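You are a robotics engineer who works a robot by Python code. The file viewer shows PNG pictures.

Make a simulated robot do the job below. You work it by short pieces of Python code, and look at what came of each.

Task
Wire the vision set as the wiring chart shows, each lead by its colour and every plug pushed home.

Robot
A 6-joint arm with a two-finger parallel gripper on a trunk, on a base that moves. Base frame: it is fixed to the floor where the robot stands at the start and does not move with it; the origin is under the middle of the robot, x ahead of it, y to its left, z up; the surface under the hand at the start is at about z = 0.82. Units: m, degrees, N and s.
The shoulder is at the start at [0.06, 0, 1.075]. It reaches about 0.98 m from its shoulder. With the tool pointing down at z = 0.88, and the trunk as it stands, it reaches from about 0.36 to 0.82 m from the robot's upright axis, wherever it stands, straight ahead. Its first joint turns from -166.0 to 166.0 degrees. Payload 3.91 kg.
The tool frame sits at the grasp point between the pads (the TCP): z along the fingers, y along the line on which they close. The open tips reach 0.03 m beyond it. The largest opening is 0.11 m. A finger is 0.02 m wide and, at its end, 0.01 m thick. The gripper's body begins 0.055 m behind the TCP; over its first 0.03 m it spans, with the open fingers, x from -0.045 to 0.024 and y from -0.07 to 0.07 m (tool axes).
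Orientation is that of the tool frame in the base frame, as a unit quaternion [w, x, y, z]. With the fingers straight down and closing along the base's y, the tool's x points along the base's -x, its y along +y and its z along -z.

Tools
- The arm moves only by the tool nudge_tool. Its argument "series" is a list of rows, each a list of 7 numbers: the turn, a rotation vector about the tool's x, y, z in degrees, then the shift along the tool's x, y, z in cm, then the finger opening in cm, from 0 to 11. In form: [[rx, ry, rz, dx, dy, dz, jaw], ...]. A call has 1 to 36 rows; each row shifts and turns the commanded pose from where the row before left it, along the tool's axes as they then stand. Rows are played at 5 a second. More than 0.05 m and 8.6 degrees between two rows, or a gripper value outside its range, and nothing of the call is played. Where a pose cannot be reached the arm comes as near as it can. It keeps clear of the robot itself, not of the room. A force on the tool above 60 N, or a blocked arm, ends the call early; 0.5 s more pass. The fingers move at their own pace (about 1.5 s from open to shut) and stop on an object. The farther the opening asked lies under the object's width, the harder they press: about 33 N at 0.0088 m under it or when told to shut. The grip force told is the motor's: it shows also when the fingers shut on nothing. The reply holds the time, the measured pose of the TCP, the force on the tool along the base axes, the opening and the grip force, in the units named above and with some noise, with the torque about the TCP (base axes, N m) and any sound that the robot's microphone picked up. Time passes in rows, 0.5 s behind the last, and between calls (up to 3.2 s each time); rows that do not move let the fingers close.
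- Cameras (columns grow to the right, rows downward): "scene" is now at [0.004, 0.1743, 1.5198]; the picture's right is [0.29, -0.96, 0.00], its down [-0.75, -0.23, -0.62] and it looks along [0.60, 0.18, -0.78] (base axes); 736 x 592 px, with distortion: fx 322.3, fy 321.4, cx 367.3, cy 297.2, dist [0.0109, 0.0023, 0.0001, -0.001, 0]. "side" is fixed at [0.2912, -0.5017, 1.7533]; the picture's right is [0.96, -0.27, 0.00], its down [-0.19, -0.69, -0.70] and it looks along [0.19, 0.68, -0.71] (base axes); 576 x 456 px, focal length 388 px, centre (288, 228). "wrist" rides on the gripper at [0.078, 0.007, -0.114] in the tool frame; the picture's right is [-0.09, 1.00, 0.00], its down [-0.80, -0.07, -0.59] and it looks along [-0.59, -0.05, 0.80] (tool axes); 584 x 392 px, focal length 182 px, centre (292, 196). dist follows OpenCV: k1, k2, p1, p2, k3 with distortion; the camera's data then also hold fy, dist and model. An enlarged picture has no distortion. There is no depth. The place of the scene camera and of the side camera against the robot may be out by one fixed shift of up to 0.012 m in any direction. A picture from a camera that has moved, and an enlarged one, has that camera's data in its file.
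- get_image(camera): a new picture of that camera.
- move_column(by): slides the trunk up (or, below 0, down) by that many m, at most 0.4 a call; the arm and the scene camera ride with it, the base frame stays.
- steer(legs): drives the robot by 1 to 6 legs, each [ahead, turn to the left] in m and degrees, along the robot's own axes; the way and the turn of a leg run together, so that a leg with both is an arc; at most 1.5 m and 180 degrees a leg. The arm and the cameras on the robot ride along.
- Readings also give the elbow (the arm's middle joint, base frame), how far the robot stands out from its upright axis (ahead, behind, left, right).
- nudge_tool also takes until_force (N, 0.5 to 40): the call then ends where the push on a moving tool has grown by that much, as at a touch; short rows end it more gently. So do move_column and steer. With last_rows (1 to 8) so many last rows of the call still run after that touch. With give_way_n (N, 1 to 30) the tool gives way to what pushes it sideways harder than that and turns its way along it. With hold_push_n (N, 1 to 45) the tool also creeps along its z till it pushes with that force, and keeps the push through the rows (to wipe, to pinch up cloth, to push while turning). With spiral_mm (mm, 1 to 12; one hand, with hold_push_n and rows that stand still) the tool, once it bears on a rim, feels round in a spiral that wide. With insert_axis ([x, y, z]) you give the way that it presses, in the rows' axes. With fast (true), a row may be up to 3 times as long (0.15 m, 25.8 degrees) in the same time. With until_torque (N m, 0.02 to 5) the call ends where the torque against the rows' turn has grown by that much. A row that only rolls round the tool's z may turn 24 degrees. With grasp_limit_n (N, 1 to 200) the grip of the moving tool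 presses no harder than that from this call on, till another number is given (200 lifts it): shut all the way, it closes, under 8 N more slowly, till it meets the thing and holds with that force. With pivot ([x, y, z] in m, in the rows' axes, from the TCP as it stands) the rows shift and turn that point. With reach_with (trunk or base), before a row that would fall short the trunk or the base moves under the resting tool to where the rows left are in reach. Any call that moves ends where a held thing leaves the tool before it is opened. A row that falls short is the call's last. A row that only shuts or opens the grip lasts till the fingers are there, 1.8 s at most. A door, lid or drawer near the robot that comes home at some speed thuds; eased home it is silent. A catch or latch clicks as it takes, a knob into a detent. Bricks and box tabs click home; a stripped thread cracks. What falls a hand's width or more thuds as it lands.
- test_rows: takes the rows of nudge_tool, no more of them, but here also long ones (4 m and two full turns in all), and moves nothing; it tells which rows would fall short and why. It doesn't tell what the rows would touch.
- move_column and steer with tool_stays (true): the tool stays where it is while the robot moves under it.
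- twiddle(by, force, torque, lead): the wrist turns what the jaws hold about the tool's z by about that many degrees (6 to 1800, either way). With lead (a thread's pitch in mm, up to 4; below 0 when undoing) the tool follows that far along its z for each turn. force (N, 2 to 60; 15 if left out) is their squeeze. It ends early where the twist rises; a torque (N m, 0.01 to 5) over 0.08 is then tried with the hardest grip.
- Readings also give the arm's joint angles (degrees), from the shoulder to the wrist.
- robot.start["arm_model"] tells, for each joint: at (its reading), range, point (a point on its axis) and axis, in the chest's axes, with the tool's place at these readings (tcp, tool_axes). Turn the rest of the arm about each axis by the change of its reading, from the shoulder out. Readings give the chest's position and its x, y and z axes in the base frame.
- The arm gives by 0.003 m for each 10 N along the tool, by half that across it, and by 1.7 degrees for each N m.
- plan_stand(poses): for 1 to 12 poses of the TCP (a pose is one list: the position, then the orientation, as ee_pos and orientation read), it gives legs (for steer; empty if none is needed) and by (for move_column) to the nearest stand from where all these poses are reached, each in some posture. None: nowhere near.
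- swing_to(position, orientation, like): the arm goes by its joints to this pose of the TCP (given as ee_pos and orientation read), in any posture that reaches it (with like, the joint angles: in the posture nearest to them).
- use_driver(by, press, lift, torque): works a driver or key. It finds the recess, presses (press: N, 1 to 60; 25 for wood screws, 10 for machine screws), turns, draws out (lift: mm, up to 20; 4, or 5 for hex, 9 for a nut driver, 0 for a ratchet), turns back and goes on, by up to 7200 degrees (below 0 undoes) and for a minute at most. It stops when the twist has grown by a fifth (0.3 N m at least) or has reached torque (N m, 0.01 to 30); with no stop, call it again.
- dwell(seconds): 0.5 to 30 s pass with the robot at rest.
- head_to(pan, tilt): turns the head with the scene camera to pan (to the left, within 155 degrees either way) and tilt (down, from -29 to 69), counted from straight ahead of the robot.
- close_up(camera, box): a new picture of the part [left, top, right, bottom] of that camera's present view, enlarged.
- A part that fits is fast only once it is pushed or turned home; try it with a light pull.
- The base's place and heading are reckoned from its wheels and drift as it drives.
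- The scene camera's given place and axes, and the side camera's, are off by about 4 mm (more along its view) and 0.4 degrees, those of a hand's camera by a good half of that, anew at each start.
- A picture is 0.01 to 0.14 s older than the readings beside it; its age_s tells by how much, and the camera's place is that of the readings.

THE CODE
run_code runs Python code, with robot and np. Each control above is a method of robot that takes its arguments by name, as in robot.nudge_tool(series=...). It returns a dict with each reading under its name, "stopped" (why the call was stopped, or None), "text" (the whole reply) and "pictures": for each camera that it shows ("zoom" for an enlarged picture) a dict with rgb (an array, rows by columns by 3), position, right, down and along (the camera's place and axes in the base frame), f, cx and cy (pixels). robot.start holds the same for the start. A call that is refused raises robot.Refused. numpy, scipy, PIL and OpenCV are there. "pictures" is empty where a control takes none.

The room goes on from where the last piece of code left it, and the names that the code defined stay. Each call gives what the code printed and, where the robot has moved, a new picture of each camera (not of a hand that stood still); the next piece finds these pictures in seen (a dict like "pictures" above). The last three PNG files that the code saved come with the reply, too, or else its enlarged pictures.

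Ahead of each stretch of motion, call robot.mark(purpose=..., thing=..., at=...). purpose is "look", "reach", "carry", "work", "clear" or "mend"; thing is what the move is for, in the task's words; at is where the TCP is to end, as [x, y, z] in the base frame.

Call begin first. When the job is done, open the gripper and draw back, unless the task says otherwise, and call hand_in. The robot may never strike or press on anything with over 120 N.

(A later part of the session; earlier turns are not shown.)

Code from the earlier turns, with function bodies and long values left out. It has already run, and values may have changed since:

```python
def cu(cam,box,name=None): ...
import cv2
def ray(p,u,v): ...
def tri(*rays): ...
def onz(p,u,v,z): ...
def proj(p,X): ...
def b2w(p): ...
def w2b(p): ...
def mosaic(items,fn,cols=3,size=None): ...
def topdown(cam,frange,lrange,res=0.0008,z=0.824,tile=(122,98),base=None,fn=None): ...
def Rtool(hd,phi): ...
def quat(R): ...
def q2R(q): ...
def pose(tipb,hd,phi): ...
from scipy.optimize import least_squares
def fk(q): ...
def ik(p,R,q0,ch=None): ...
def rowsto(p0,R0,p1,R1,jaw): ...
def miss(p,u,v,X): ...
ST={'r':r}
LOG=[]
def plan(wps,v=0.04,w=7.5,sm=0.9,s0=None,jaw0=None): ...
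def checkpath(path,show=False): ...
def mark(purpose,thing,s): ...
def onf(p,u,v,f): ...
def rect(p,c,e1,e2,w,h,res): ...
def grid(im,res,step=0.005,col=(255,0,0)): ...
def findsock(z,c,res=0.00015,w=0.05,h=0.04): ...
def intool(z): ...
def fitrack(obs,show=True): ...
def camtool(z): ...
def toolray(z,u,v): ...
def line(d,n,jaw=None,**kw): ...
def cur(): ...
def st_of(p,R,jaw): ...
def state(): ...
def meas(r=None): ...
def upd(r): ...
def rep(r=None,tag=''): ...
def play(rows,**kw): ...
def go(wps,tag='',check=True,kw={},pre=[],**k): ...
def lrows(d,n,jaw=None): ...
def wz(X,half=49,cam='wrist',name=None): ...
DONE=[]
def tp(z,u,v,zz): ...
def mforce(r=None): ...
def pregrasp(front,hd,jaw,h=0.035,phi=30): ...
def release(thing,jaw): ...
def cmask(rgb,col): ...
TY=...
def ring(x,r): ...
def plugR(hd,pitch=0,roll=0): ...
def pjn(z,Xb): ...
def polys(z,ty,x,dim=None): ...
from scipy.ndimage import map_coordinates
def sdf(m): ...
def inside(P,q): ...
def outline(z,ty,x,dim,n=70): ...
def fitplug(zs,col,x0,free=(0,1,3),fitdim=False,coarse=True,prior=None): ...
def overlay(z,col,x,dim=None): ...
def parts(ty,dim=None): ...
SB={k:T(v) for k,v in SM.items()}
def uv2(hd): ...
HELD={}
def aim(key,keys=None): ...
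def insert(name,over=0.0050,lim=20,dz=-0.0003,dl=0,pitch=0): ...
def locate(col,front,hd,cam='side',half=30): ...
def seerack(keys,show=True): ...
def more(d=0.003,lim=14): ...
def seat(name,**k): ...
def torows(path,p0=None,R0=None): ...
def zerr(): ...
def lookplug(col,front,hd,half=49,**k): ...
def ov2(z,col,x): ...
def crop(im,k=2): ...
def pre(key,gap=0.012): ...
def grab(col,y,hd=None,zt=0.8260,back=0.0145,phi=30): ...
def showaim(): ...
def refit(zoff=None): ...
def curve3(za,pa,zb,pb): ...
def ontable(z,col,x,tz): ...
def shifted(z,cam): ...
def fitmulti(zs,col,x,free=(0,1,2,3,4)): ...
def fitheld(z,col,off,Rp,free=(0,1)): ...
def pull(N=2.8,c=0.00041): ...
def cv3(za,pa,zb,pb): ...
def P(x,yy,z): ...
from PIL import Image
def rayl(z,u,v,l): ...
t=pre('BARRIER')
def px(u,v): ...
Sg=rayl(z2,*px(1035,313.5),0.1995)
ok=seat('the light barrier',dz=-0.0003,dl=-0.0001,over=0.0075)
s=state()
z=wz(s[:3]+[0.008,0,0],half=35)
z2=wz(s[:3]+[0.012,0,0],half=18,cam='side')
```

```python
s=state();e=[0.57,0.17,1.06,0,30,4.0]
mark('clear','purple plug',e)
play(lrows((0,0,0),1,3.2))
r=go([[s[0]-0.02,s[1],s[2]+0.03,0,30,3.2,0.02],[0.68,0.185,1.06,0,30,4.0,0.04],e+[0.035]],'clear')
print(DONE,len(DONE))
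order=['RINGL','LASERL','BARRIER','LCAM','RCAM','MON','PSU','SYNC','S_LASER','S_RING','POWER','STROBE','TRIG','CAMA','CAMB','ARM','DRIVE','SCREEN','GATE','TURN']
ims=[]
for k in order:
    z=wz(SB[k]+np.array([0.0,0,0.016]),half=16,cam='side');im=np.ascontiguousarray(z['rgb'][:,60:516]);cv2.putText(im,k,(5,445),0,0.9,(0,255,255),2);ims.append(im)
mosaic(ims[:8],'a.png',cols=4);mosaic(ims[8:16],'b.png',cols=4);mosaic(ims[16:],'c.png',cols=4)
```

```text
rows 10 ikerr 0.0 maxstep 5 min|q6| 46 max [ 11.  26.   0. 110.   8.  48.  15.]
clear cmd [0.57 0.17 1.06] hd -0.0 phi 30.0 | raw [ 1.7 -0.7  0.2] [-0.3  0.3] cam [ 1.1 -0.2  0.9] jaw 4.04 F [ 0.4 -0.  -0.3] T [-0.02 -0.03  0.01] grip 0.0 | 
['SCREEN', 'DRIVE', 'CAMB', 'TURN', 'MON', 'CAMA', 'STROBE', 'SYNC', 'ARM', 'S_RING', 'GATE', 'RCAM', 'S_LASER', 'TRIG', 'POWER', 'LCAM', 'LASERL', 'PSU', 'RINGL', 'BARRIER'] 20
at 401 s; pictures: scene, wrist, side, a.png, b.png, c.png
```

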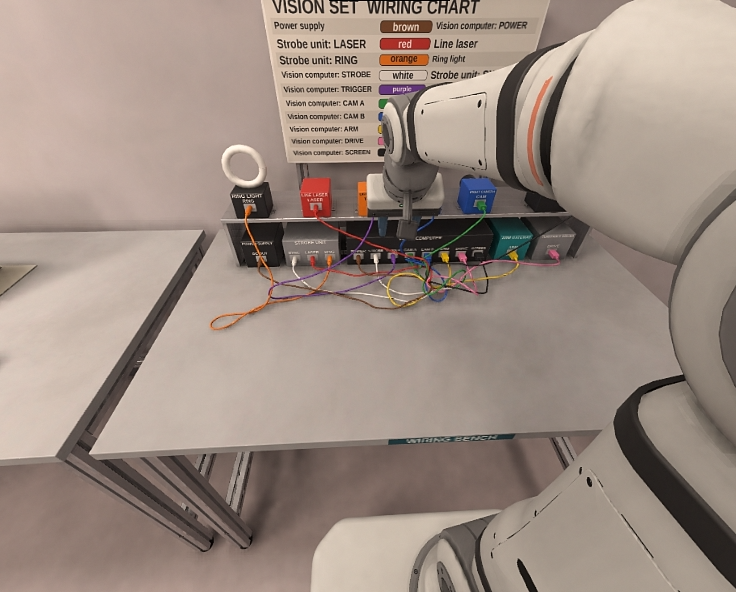

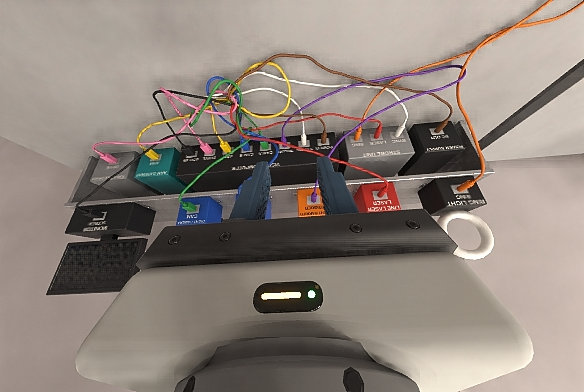

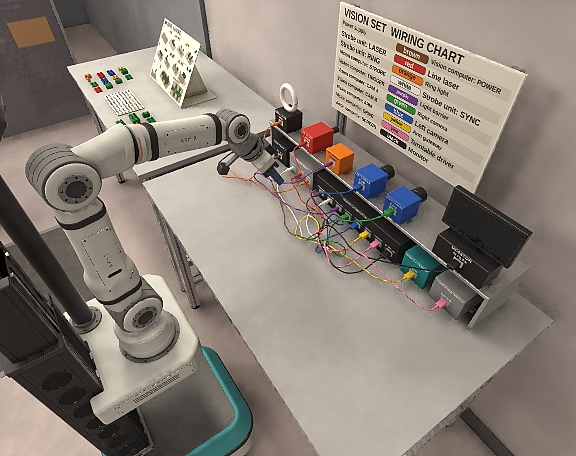

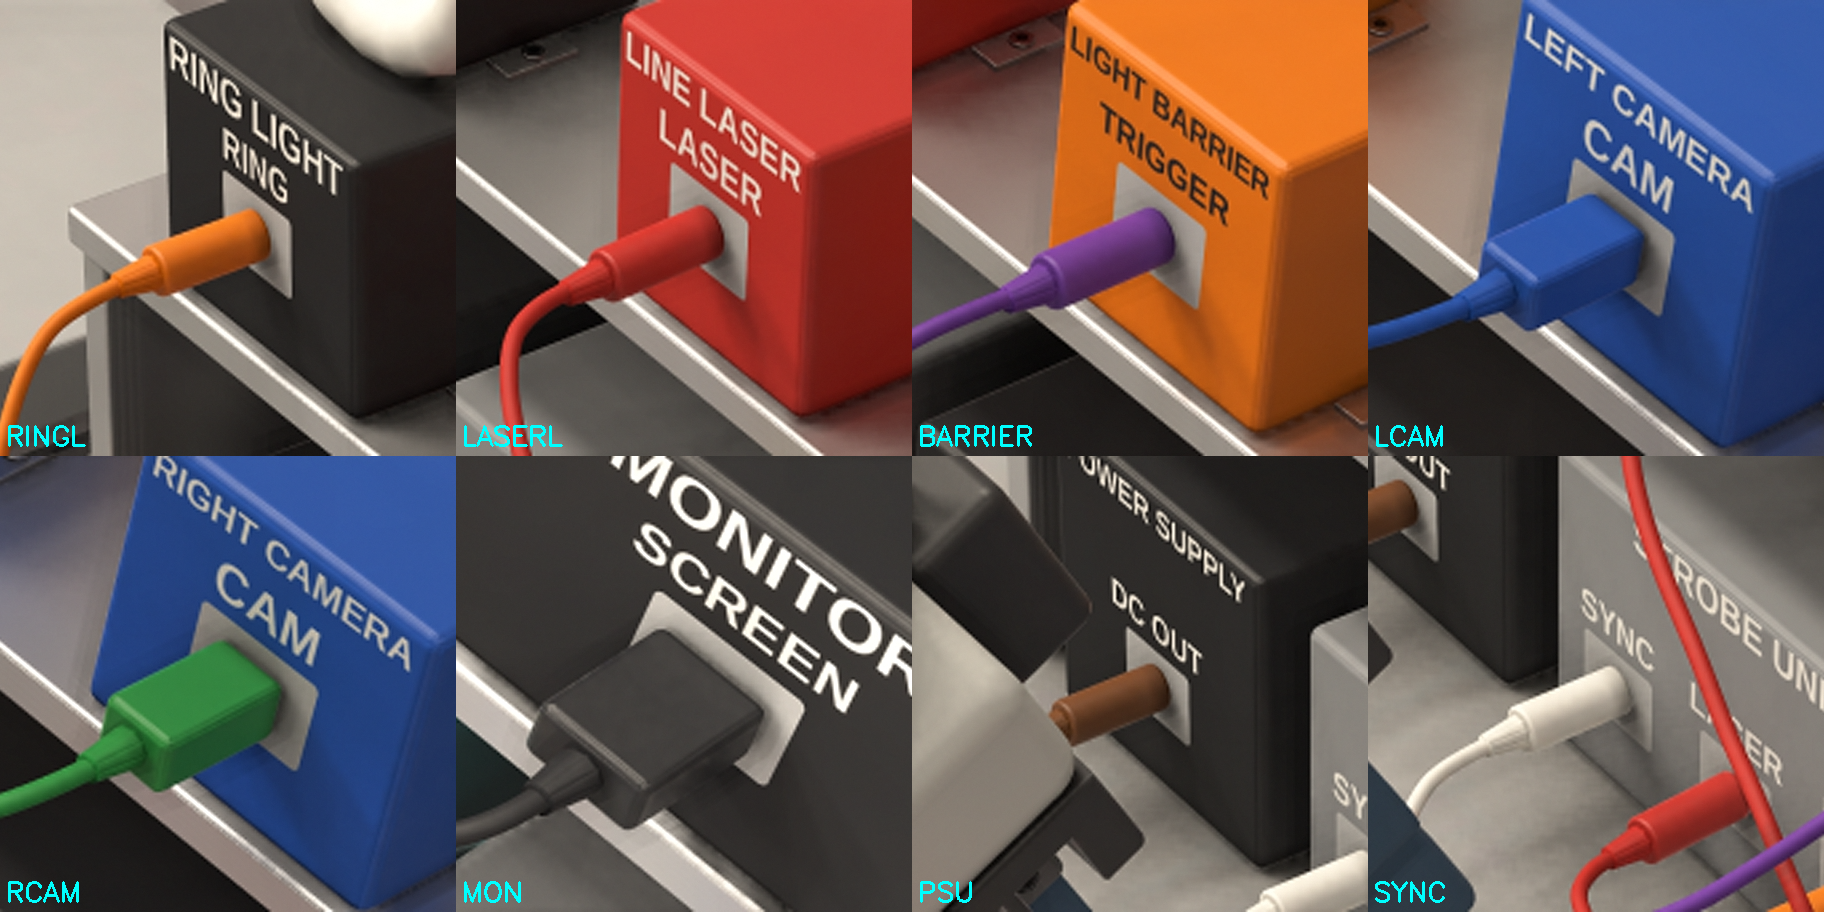

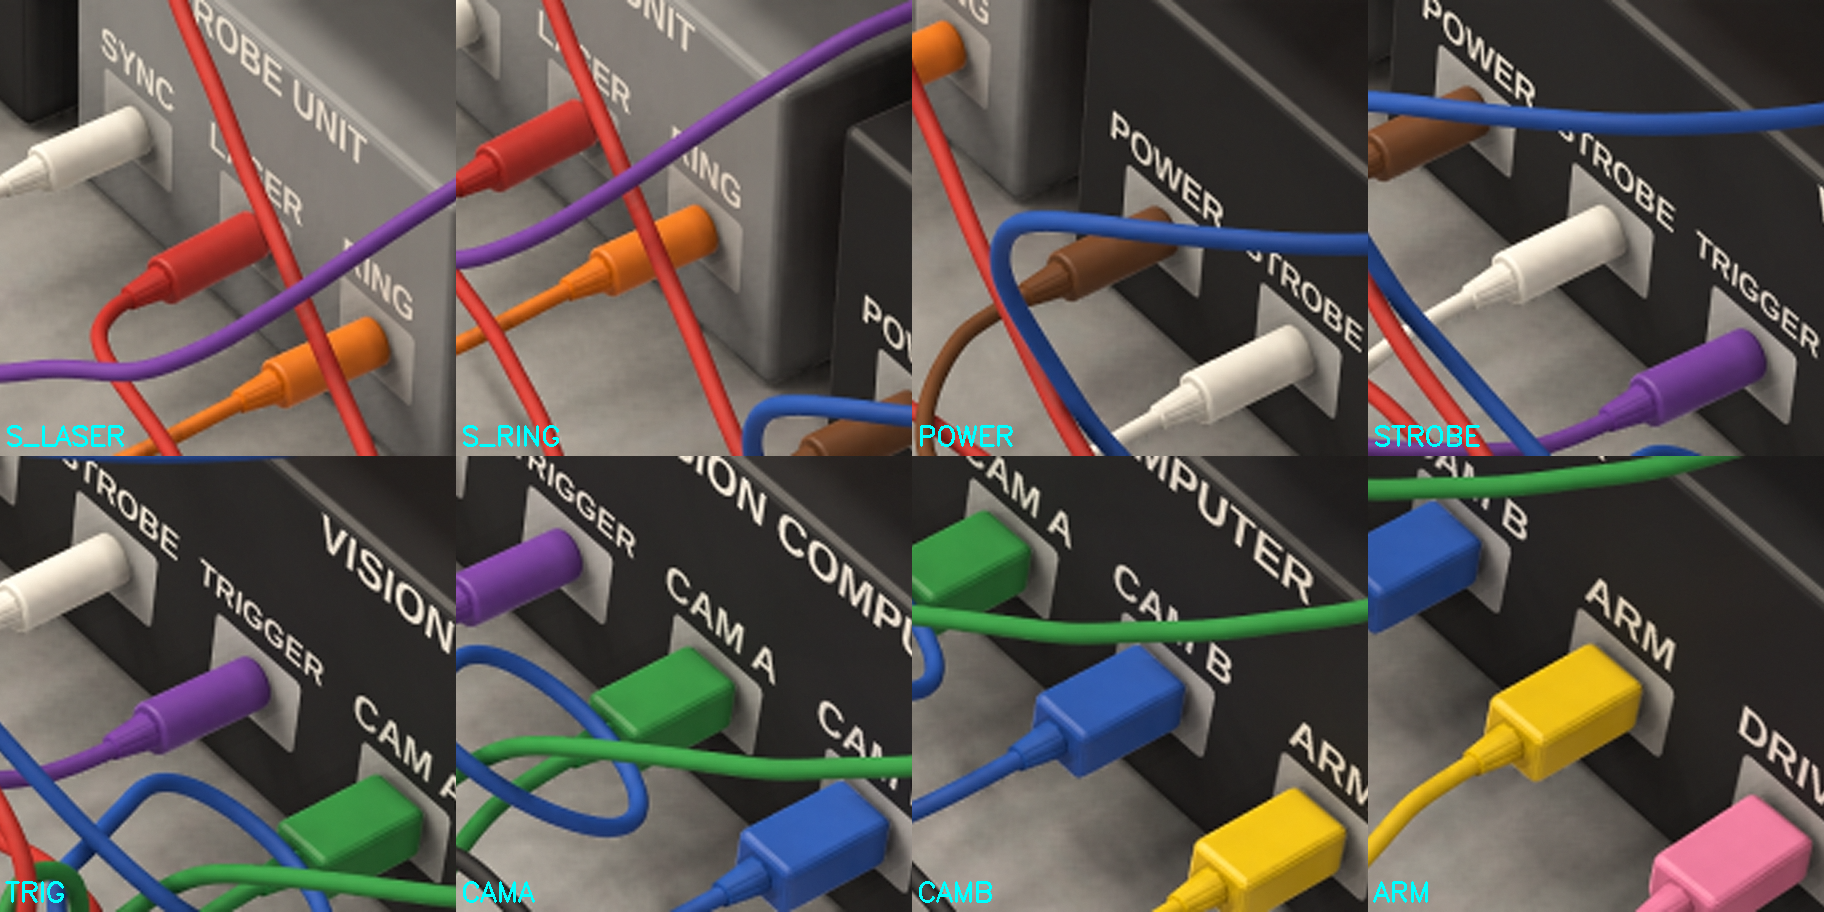

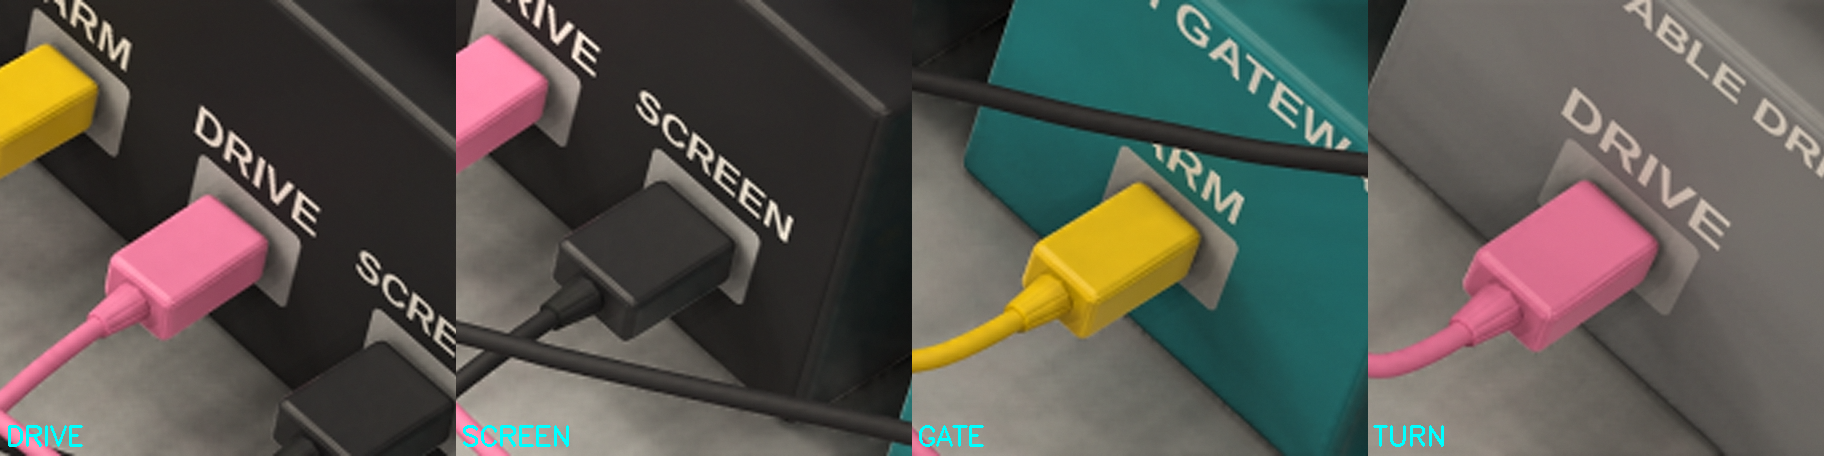

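```python
COL=dict(RINGL='orange',LASERL='red',BARRIER='purple',LCAM='blue',RCAM='green',MON='black',PSU='brown',SYNC='white',S_LASER='red',S_RING='orange',POWER='brown',STROBE='white',TRIG='purple',CAMA='green',CAMB='blue',ARM='yellow',DRIVE='pink',SCREEN='black',GATE='yellow',TURN='pink')
ims=[]
for k in order:
    z=wz(SB[k]+np.array([-0.008,0,0.012]),half=14,cam='side');x=np.r_[SB[k]+[0.008,0,0.011],0,0,0]
    try:
        y,d,e=fitplug([z],COL[k],x,free=(0,2));print('%-8s'%k,np.round((y[:3]-SB[k])*1e3,1),'e %.2f'%e);im=overlay(z,COL[k],y)
    except Exception as ex: print(k,'fit failed',ex);im=z['rgb']
    ims.append(cv2.resize(im,None,fx=0.6,fy=0.6,interpolation=cv2.INTER_AREA))
mosaic(ims,'a.png',cols=5)
c=cu('side',[325,0,535,200]);mosaic([cv2.resize(c['rgb'],None,fx=1.8,fy=1.8,interpolation=cv2.INTER_CUBIC)],'b.png',cols=1)
c=cu('side',[205,70,535,340]);mosaic([cv2.resize(c['rgb'],None,fx=2.2,fy=2.2,interpolation=cv2.INTER_CUBIC)],'c.png',cols=1)
```

```text
RINGL    [ 7.8  1.1 10.9] e 0.71
LASERL   [ 7.1 -0.2 10.9] e 2.39
BARRIER  [ 7.3  0.7 10.8] e 1.17
LCAM     [ 7.   1.2 10.7] e 2.46
RCAM     [ 6.5  0.1 10.9] e 0.54
MON      [ 5.6 -0.3 10.8] e 2.87
PSU      [ 8.1  1.5 11. ] e 0.46
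SYNC     [ 7.4  1.6 10.9] e 0.67
S_LASER  [ 7.1  1.9 10.9] e 0.81
S_RING   [ 7.6  1.4 10.9] e 0.44
POWER    [ 7.3  1.3 11.4] e 0.68
STROBE   [ 6.8  1.5 11. ] e 0.59
TRIG     [ 7.8  2.2 10.9] e 0.46
CAMA     [ 7.1  1.5 10.8] e 0.65
CAMB     [ 6.9  1.5 10.8] e 0.42
ARM      [ 6.3  0.6 11. ] e 1.02
DRIVE    [ 5.2 -0.4 11.1] e 1.35
SCREEN   [ 6.5 -0.4 11.3] e 1.53
GATE     [ 7.1  0.7 10.9] e 0.36
TURN     [ 6.7  0.3 10.7] e 0.75
at 401 s; pictures: a.png, b.png, c.png
```

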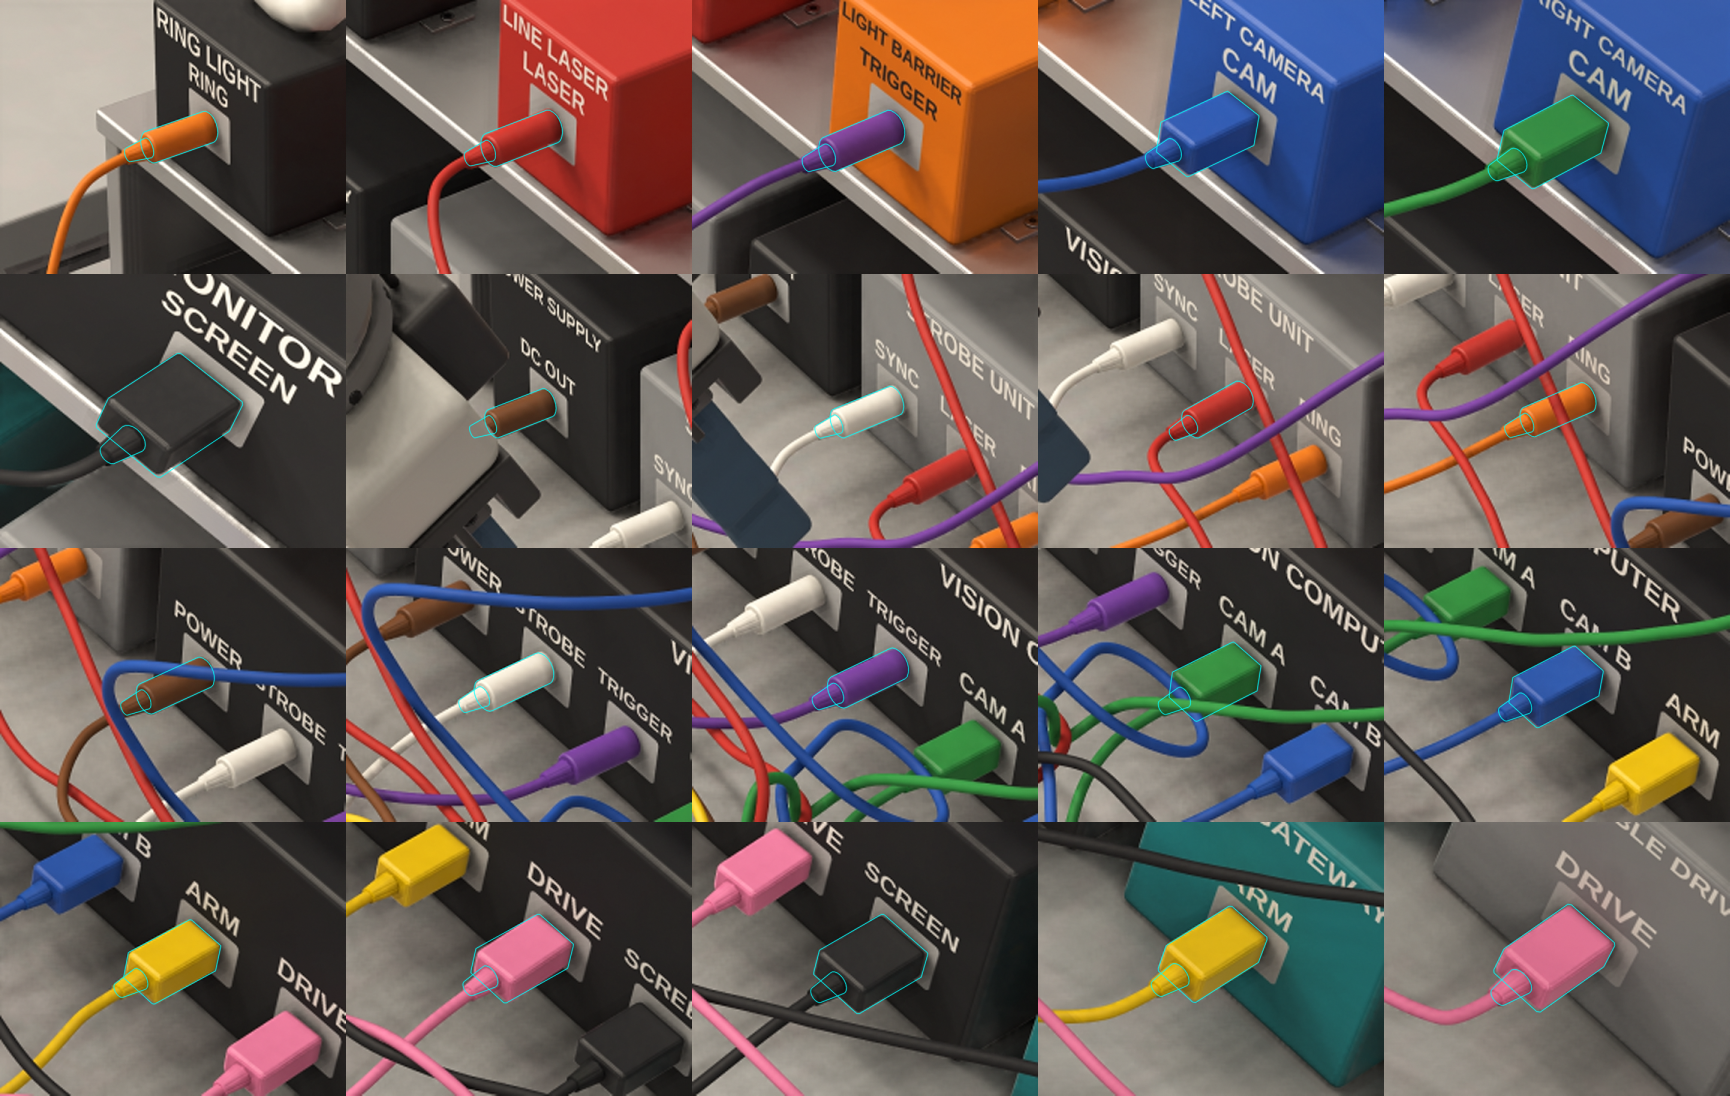

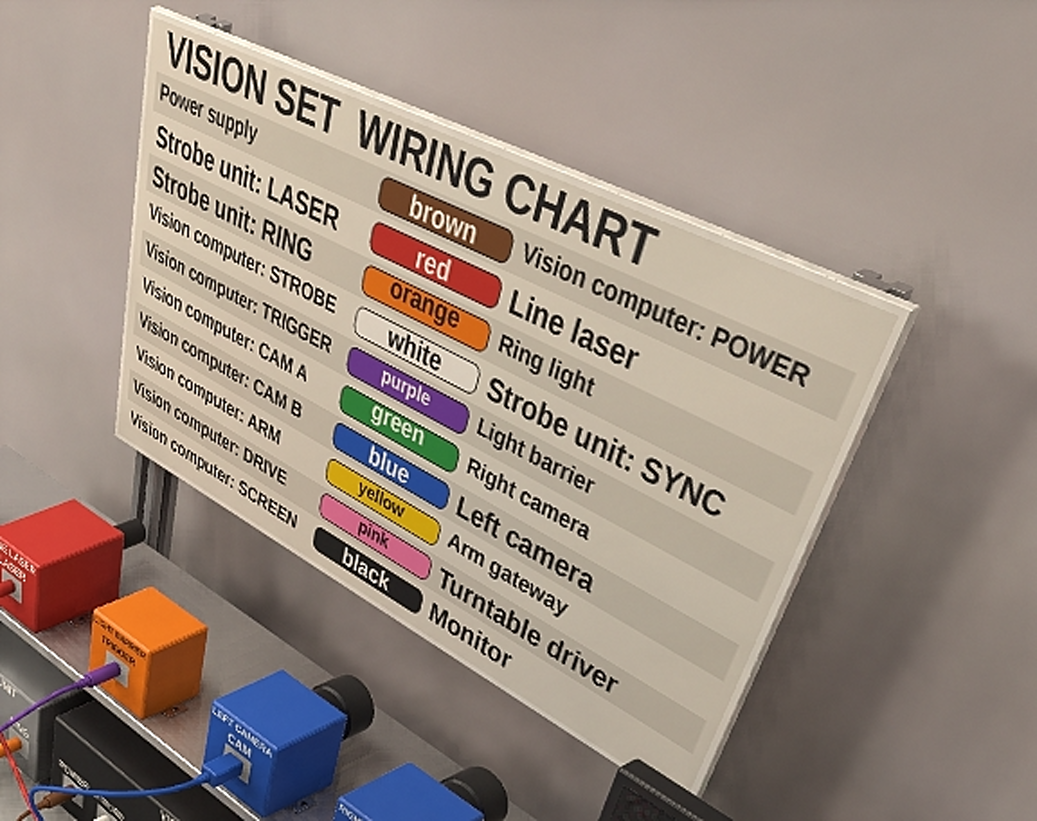

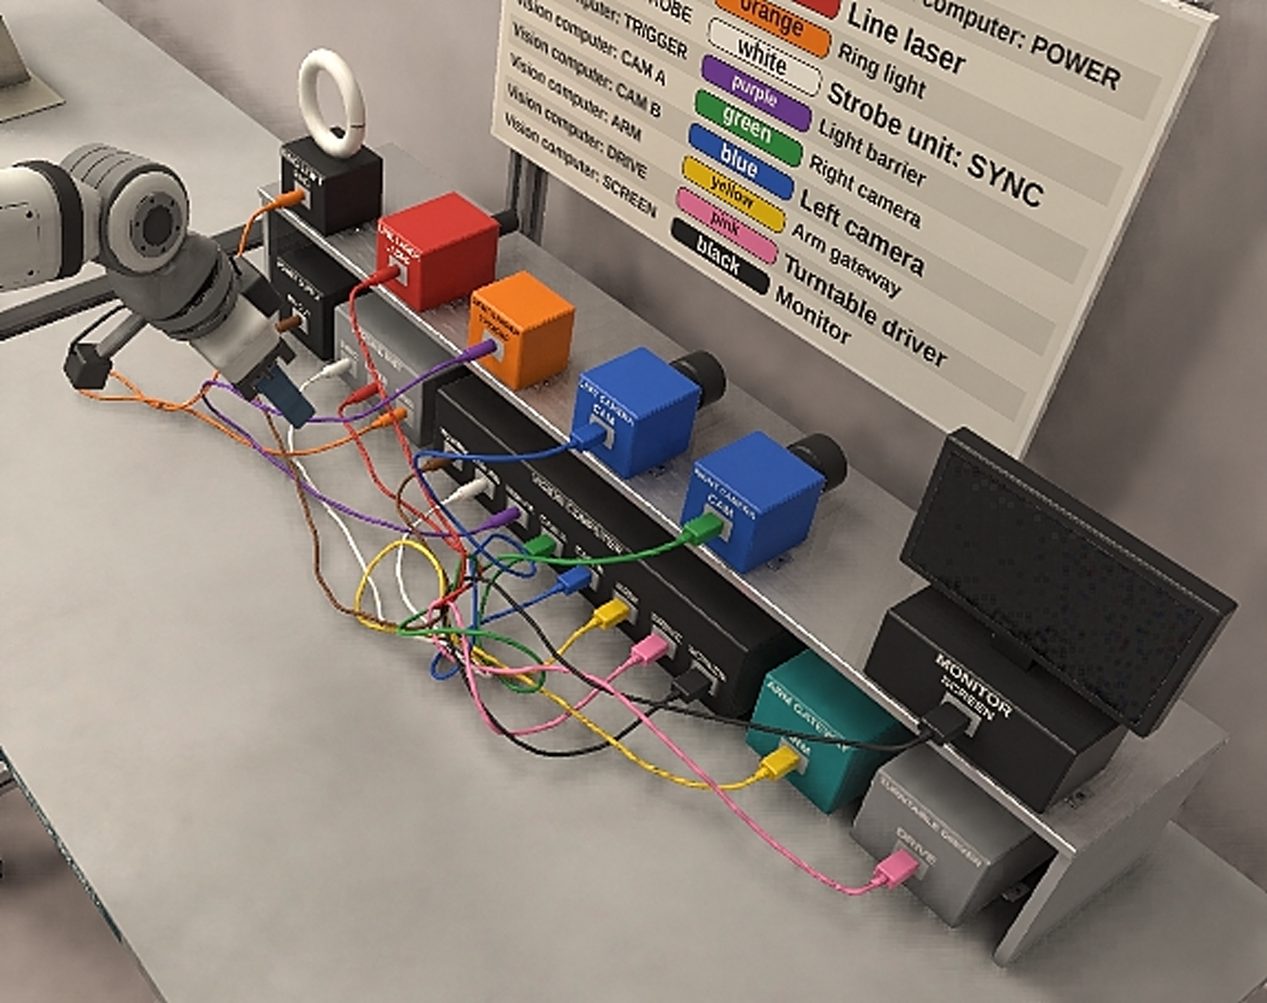

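```python
ZZ={};ims=[]
for k in ['DRIVE','TURN','MON','SCREEN']:
    z=wz(SB[k]+np.array([-0.002,0,0.011]),half=12,cam='side');ZZ[k]=z;ims.append(cv2.resize(z['rgb'],None,fx=1.5,fy=1.5,interpolation=cv2.INTER_CUBIC))
mosaic(ims,'a.png',cols=2);print(ims[0].shape)
for k in ['DRIVE','TURN','ARM','CAMB','GATE']:
    z=wz(SB[k]+np.array([-0.002,0,0.011]),half=12,cam='side')
    y,d,e=fitplug([z],COL[k],np.r_[SB[k]+[0.007,0.001,0.0109],0,0,0],free=(0,1,3),coarse=False);print(k,np.round((y[:3]-SB[k])*1e3,1),np.round(y[3:],1),round(e,2))
```

```text
(684, 864, 3)
DRIVE [ 5.4  0.6 10.9] [3.6 0.  0. ] 0.6
TURN [ 6.5  0.2 10.9] [-0.4  0.   0. ] 0.76
ARM [ 6.5  0.9 10.9] [0.7 0.  0. ] 0.97
CAMB [ 6.8  1.3 10.9] [-0.5  0.   0. ] 0.36
GATE [ 7.1  0.6 10.9] [-0.3  0.   0. ] 0.36
at 401 s; pictures: a.png
```

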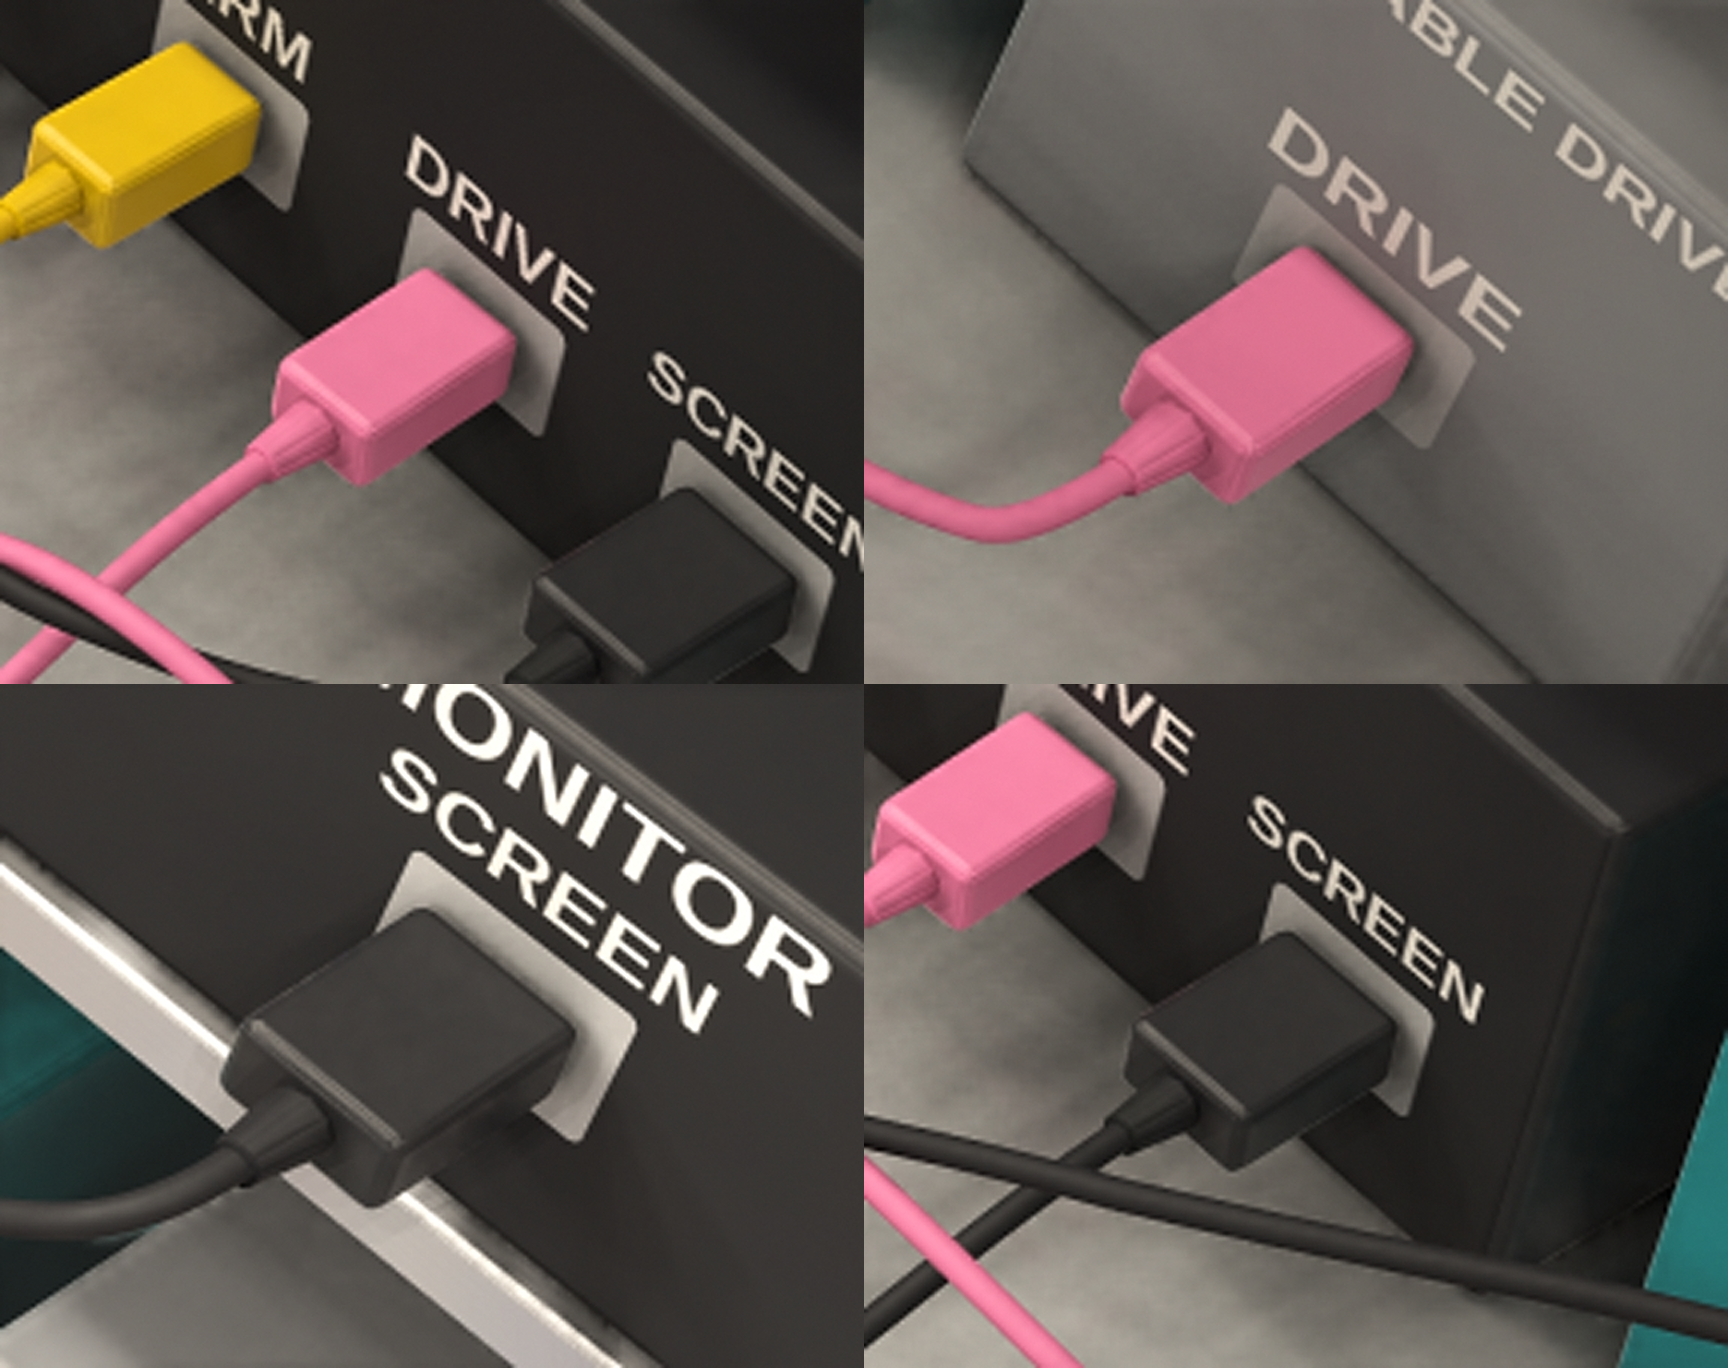

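```python
for r in LOG:
    h=[l for l in r['text'].split('\n') if l.startswith('heard')]
    if h: print(r['time_s'],np.round(st_of(np.array(r['ee_pos']),q2R(r['orientation']),0)[:4],3),h,np.round(w2b(r['wrist_force']),1))
def rayf(z,u,v,f):
    d=w2b(z['along']+z['right']*(u-z['cx'])/z['f']+z['down']*(v-z['cy'])/z['f']);o=w2b(z['position']);return o+d*(f-o[0])/d[0]
p15=lambda u,v:((u+0.5)/1.5-0.5,(v+0.5)/1.5-0.5)
CN=dict(DRIVE=[(415,206),(567,341),(542,439)],TURN=[(413,182),(614,357),(564,452)],MON=[(417,848-684),(639,1025-684),(579,1146-684)],SCREEN=[(414,880-684),(571,1017-684),(543,1119-684)])
for k,c in CN.items():
    z=ZZ[k];P=np.array([rayf(z,*p15(*q),SB[k][0]+0.007) for q in c]);C=(P[0]+P[2])/2
    print(k,'plate',np.round((C-SB[k])*1e3,1),'size',np.round((P[0]-P[2])*1e3,1),np.round((P[1]-P[0])*1e3,1))
    for fr in [(0,1,3),(0,3),(0,3,4),(0,1,3,4,5)]:
        y,d,e=fitplug([z],COL[k],np.r_[C,0,0,0],free=fr,coarse=False);print('   ',fr,np.round((y[:3]-C)*1e3,2),np.round(y[3:],1),round(e,2))
ims=[]
for k in ['DRIVE','ARM']:
    ims.append(wz(SB[k]+np.array([-0.005,0,0.003]),half=14,cam='scene')['rgb'])
ims.append(wz(SB['DRIVE']+np.array([-0.012,0.01,0]),half=25)['rgb'])
mosaic(ims,'a.png',cols=2)
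```

```text
31.3 [ 0.781 -0.101  0.851  0.246] ['heard: snap'] [-13.8   1.6  -3.6]
44.7 [ 0.78  -0.051  0.85  -0.273] ['heard: snap'] [-9.8 -1.3  0.3]
61.3 [ 0.784  0.044  0.85  -0.162] ['heard: snap'] [-13.8  -1.4  -2.3]
76.3 [ 0.785 -0.312  0.849  0.165] ['heard: snap'] [-13.3   2.7   1.4]
90.9 [ 0.788 -0.297  1.002  0.237] ['heard: snap'] [-11.9   0.4  -4.5]
109.6 [ 0.785  0.092  0.85  -0.008] ['heard: snap'] [-13.8  -3.9   3.1]
125.4 [0.783 0.187 0.85  0.354] ['heard: snap'] [-11.5   2.7   0.3]
140.5 [0.782 0.411 0.851 0.15 ] ['heard: snap'] [-13.1   0.9  -0.7]
161.3 [ 0.78  -0.004  0.85  -0.01 ] ['heard: snap'] [-9.5 -2.   0. ]
179.7 [0.781 0.314 0.852 0.375] ['heard: snap'] [-11.6   0.6   0.7]
201.7 [ 0.786 -0.198  0.849 -0.351] ['heard: snap'] [-12.9  -2.1  -2. ]
219.8 [ 0.784 -0.073  1.004  0.238] ['heard: snap'] [-13.3  -2.1  -2.1]
241.9 [ 0.781  0.363  0.847 -0.151] ['heard: snap'] [-18.6  -4.4   1.5]
257.8 [ 0.782  0.141  0.851 -0.294] ['heard: snap'] [-15.6  -2.2  -3.2]
279.4 [ 0.781  0.235  0.852 -0.018] ['heard: snap'] [-17.4   0.4  -1.2]
302.5 [0.785 0.058 1.001 0.16 ] ['heard: snap'] [-12.9   0.2  -2.5]
324.3 [0.784 0.337 1.001 0.157] ['heard: snap'] [-19.4  -0.9  -2.4]
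350.7 [ 0.782  0.503  0.851 -0.524] ['heard: snap'] [-4.1 -3.5  0. ]
378.4 [ 0.786  0.498  1.001 -0.162] ['heard: snap'] [-15.5  -2.7   0.3]
395.1 [ 0.787  0.199  1.    -0.381] ['heard: snap'] [-15.3  -2.8   0. ]
DRIVE plate [ 7.   0.3 11.2] size [ 0.  28.2 19.1] [  0.  -28.2  -0.2]
    (0, 1, 3) [-1.85  0.06  0.  ] [3.7 0.  0. ] 0.51
    (0, 3) [-1.85  0.    0.  ] [3.4 0.  0. ] 0.59
    (0, 3, 4) [-2.23  0.    0.  ] [ 4.9 -2.9  0. ] 0.41
    (0, 1, 3, 4, 5) [-2.25 -0.1   0.  ] [ 4.6 -3.  -0.6] 0.44
TURN plate [ 7.   0.  10.8] size [ 0.  28.4 18.9] [  0.  -28.4   0.2]
    (0, 1, 3) [-0.44  0.16  0.  ] [-0.4  0.   0. ] 0.72
    (0, 3) [-0.47  0.    0.  ] [-1.  0.  0.] 0.7
    (0, 3, 4) [-0.9  0.   0. ] [ 0.2 -4.7  0. ] 0.91
    (0, 1, 3, 4, 5) [-0.95  0.05  0.  ] [ 0.5 -5.1  2.4] 0.38
MON plate [ 7.  -0.4 10.5] size [ 0.  28.  19.8] [  0.  -27.9  -0.4]
    (0, 1, 3) [-1.31  0.31  0.  ] [0.4 0.  0. ] 2.61
    (0, 3) [-1.33  0.    0.  ] [-0.4  0.   0. ] 3.23
    (0, 3, 4) [-1.74  0.    0.  ] [-0.  -3.6  0. ] 1.72
    (0, 1, 3, 4, 5) [-1.83  0.18  0.  ] [ 0.6 -4.1  2. ] 1.25
SCREEN plate [ 7.   0.1 11.3] size [ 0.  28.  19.3] [  0.  -27.7   0.1]
    (0, 1, 3) [-0.61 -0.38  0.  ] [0.4 0.  0. ] 1.67
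    (0, 3) [-0.56  0.    0.  ] [1.6 0.  0. ] 1.67
    (0, 3, 4) [-0.9  0.   0. ] [ 2.1 -2.2  0. ] 1.36
    (0, 1, 3, 4, 5) [-0.81 -1.11  0.  ] [-0.8 -2.1 -3.1] 1.33
at 401 s; pictures: a.png
```

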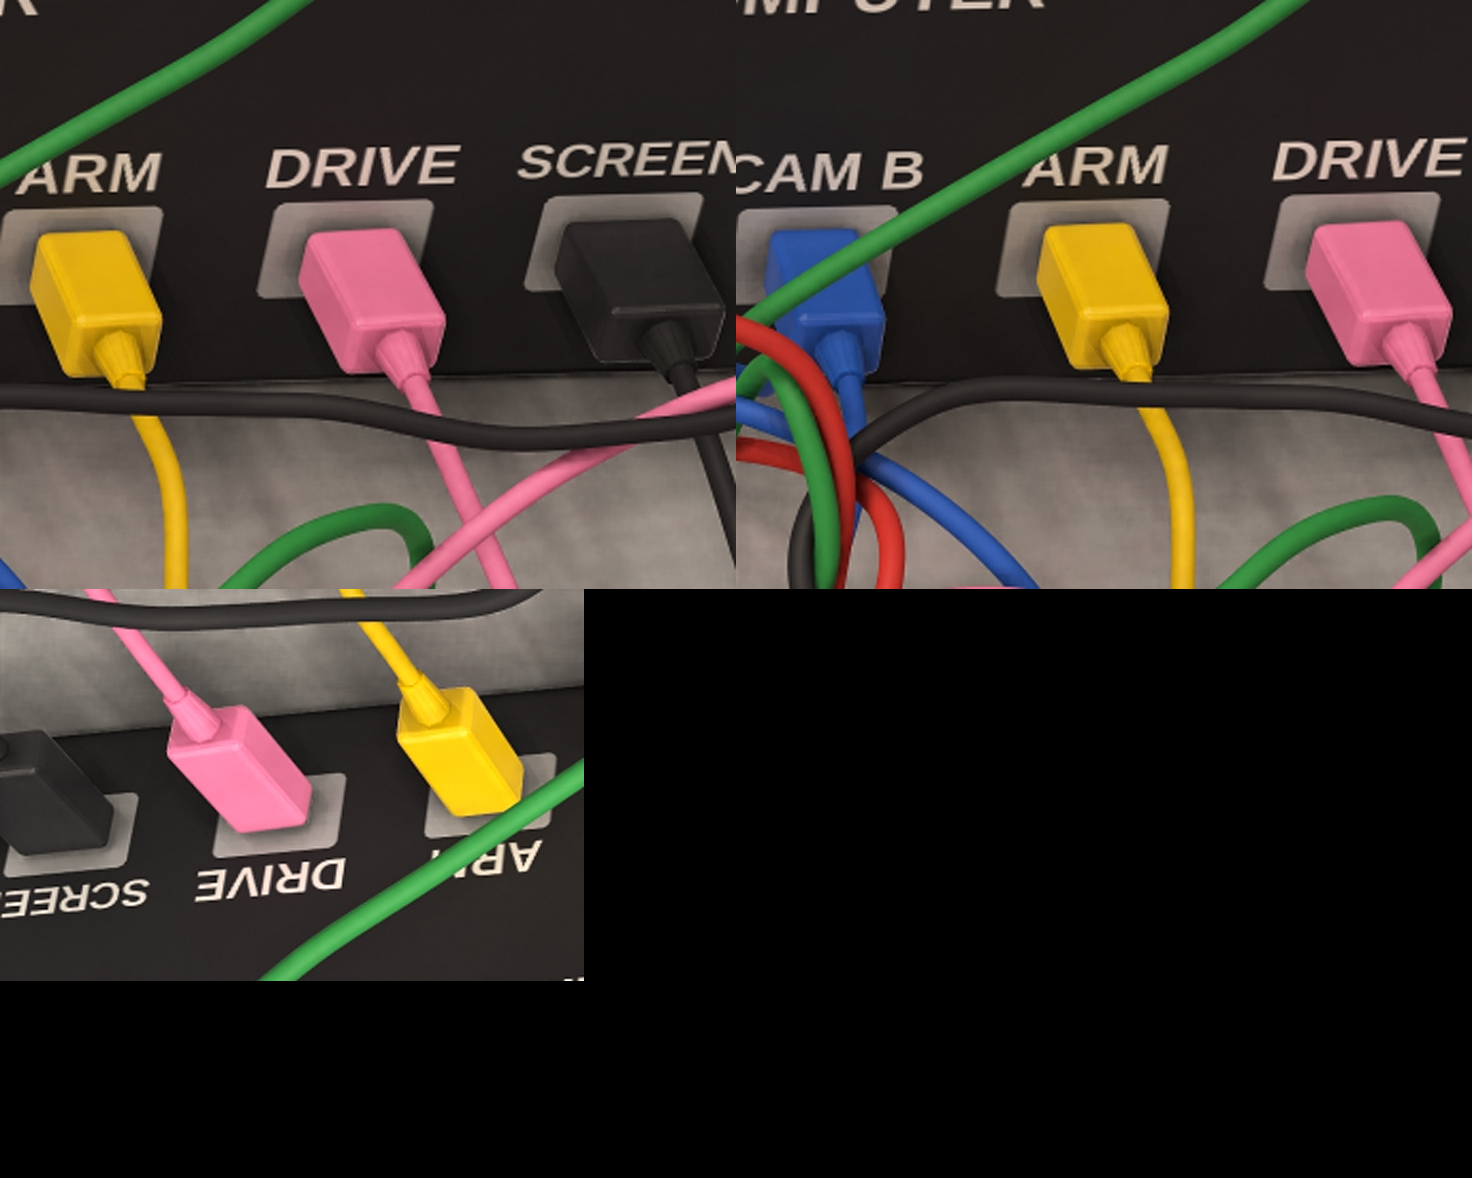

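```python
def grad_imgs(rgb,sg=1.2):
    a=cv2.GaussianBlur(rgb.astype('f4'),(0,0),sg);return cv2.Sobel(a,cv2.CV_32F,1,0,ksize=3)/8,cv2.Sobel(a,cv2.CV_32F,0,1,ksize=3)/8
def gn(G,q,n):
    o=0
    for c in range(3):
        o=o+(map_coordinates(G[0][...,c],[q[...,1]-.5,q[...,0]-.5],order=1)*n[...,0]+map_coordinates(G[1][...,c],[q[...,1]-.5,q[...,0]-.5],order=1)*n[...,1])**2
    return np.sqrt(o)
def platepts(z,k,hw=0.0141,hh=0.0096):
    S=SB[k];t=np.linspace(-0.88,0.88,24);Q=[];N=[]
    for a,b in [((0,hw,0),(0,0,hh)),((0,hw,0),(0,0,-hh)),((0,0,hh),(0,hw,0)),((0,0,hh),(0,-hw,0))]:
        q=pjn(z,S+np.outer(t,a)+b);d=q[-1]-q[0];n=np.array([d[1],-d[0]])/np.linalg.norm(d);Q.append(q);N.append(np.tile(n,(len(t),1)))
    Q=np.vstack(Q);N=np.vstack(N);m=np.ones(len(Q),bool)
    for P in polys(z,TY[COL[k]],np.r_[S-[0.001,0,0],0,0,0]): m&=inside(P,Q)>6
    return Q[m],N[m]
def regplate(z,k,sh0,R=22):
    z=dict(z);z['position']=z['position']-b2w(sh0);G=grad_imgs(z['rgb']);Q,N=platepts(z,k);z['G']=G
    def sc(d): return np.sqrt(gn(G,Q[None]+d[:,None],N[None]).clip(0,30)).mean(1)
    c=np.zeros(2)
    for r,st in((R,1.0),(1.5,0.15)):
        g=np.arange(-r,r+1e-6,st);d=np.stack(np.meshgrid(g,g),-1).reshape(-1,2)+c;v=sc(d);c=d[v.argmax()]
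    z['cx']+=c[0];z['cy']+=c[1];z['pq']=Q+c;z['score']=v.max();z['sh']=c;return z
def silh(z,ty,x,step=5):
    ps=polys(z,ty,x);P=ps[0];cen=P.mean(0);q,w=outline(z,ty,x,None,n=90);q=q[:90];w=w[:90]
    d=np.roll(q,-1,0)-np.roll(q,1,0);n=np.c_[d[:,1],-d[:,0]];n/=np.linalg.norm(n,axis=1)[:,None];n*=np.sign(((q-cen)*n).sum(1))[:,None]
    return q,n,w
def jointfit(zs,k,free=(0,1,2,3,4,5)):
    ty=TY[COL[k]];x=np.r_[SB[k]-[0.0008,0,0],0,0,0];free=list(free);sc=np.array([1e-3]*3+[1]*3)[free]
    for W in (12,8,5,4):
        E=[]
        for z in zs:
            q,n,w=silh(z,ty,x);t=np.arange(-W,W+.01,0.25);g=gn(z['G'],q[:,None]+t[None,:,None]*n[:,None],n[:,None])*np.exp(-0.5*(t/(W*0.8))**2)
            i=g.argmax(1);E.append((q+t[i][:,None]*n,w*np.clip(g.max(1)/5,0,1)*(i>0)*(i<len(t)-1),((b2w(SB[k])-z['position'])@z['along'])/z['f']*1e3))
        def res(p):
            y=x.copy();y[free]+=(p-100)*sc
            return np.concatenate([w*s*inside(polys(z,ty,y)[0],e) for z,(e,w,s) in zip(zs,E)]+[0.03*y[3:],300*(y[1:3]-SB[k][1:3])])
        f=least_squares(res,np.full(len(free),100.),loss='cauchy',f_scale=0.25,diff_step=2e-4);x[free]+=(f.x-100)*sc
    return x,np.median(np.abs(f.fun))
VW={};OUT={}
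for k in order:
    zs=[regplate(wz(SB[k]+np.array([-0.004,0,0.011]),half=14,cam='side'),k,np.array([0.007,0.001,0.011]))]
    if k not in('BARRIER','LCAM','MON'): zs.append(regplate(wz(SB[k]+np.array([-0.004,0,0.004]),half=16,cam='scene'),k,np.array([0.006,0.001,0.005]),R=40))
    VW[k]=zs;print(k,[(np.round(z['sh'],1).tolist(),round(float(z['score']),1)) for z in zs])
def showv(z,k,x):
    im=overlay(z,COL[k],x)
    for q in z['pq']: cv2.circle(im,(int(q[0]),int(q[1])),2,(255,0,0),-1)
    c=pjn(z,(SB[k]-[0.012,0,0])[None])[0].astype(int);im=np.pad(im,((200,200),(200,200),(0,0)));return np.ascontiguousarray(im[c[1]+60:c[1]+340,c[0]+60:c[0]+340])
ims=[]
for k in order:
    rnd=TY[COL[k]] in('dc','jack');x,e=jointfit(VW[k],k,free=((0,1,2,3,4) if rnd else (0,1,2,3,4,5)) if len(VW[k])>1 else (0,3,4));OUT[k]=x
    print('%-8s'%k,TY[COL[k]],np.round((x[:3]-SB[k])*1e3,2),np.round(x[3:],1),round(e,2));ims+=[showv(z,k,x) for z in VW[k]]
mosaic(ims[:21],'a.png',cols=7);mosaic(ims[21:],'b.png',cols=6)
```

```text
RINGL [([2.4, 0.5], 5.4), ([-19.4, -10.6], 4.9)]
LASERL [([2.0, 0.1], 5.1), ([-10.2, -8.0], 4.9)]
BARRIER [([2.1, 0.3], 4.9)]
LCAM [([1.5, 0.5], 4.9)]
RCAM [([4.4, 3.3], 4.9), ([3.5, -7.9], 4.8)]
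MON [([5.2, 7.4], 5.4)]
PSU [([2.2, -0.6], 5.4), ([-12.0, -2.6], 4.8)]
SYNC [([1.7, -2.9], 3.6), ([-10.9, -4.5], 3.5)]
S_LASER [([1.5, -3.5], 3.3), ([-9.0, -4.3], 3.5)]
S_RING [([1.5, -2.8], 3.5), ([-7.6, -4.4], 3.5)]
POWER [([0.4, -1.4], 5.0), ([-6.6, -2.8], 4.9)]
STROBE [([0.2, -1.3], 5.4), ([-4.2, -2.9], 4.9)]
TRIG [([0.8, -0.6], 5.4), ([-3.8, -2.7], 4.2)]
CAMA [([1.4, -0.5], 5.3), ([-0.7, -5.9], 4.5)]
CAMB [([2.0, 0.4], 4.5), ([0.8, -3.4], 4.7)]
ARM [([2.3, 0.7], 5.3), ([2.4, -4.3], 5.0)]
DRIVE [([2.4, 1.4], 5.3), ([3.7, -3.5], 5.1)]
SCREEN [([2.7, 1.5], 5.2), ([5.0, -4.6], 5.2)]
GATE [([4.4, 2.4], 4.7), ([8.3, -4.9], 4.1)]
TURN [([4.7, 3.1], 3.4), ([9.3, -5.0], 3.4)]
RINGL    dc [-0.95 -1.36  1.3 ] [0.2 0.7 0. ] 0.06
LASERL   dc [ 0.12 -0.03 -0.1 ] [2.3 0.5 0. ] 0.05
BARRIER  jack [0.44 0.   0.  ] [-2.2  2.4  0. ] 0.0
LCAM     rj [-0.95  0.    0.  ] [ 2.1 -3.9  0. ] 0.05
RCAM     rj [-0.34  0.16 -0.58] [-0.7 -0.7 -0.4] 0.04
MON      hdmi [-1.53  0.    0.  ] [-0.1 -2.5  0. ] 0.04
PSU      dc [ 0.15 -0.07  0.24] [ 1.3 -0.4  0. ] 0.07
SYNC     jack [-0.09 -0.05 -0.15] [0.  1.4 0. ] 0.04
S_LASER  dc [-0.41 -0.41 -0.28] [5.  0.5 0. ] 0.04
S_RING   dc [-0.04  0.06 -0.27] [-0.4  1.1  0. ] 0.04
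POWER    dc [0.36 0.12 0.09] [0.2 0.8 0. ] 0.05
STROBE   jack [ 0.18  0.29 -0.02] [0.1 1.3 0. ] 0.04
TRIG     jack [0.06 0.12 0.37] [-0.9 -0.7  0. ] 0.05
CAMA     rj [-0.34  0.59 -0.55] [ 0.5 -0.6  1.4] 0.1
CAMB     rj [-0.3   0.64 -0.43] [ 0.2 -1.3 -0.4] 0.05
ARM      rj [-1.17  0.36 -0.39] [ 1.4 -1.7 -0.2] 0.05
DRIVE    usb [-1.55  0.08 -0.9 ] [ 2.9 -1.4 -0.2] 0.13
SCREEN   hdmi [-0.58 -0.12 -0.83] [ 0.1 -0.7 -0.6] 0.09
GATE     rj [-0.37  0.41 -0.45] [-0.3 -1.7 -1.1] 0.04
TURN     usb [-0.49  0.04 -0.79] [-0.6 -2.   3. ] 0.06
at 401 s; pictures: a.png, b.png
```

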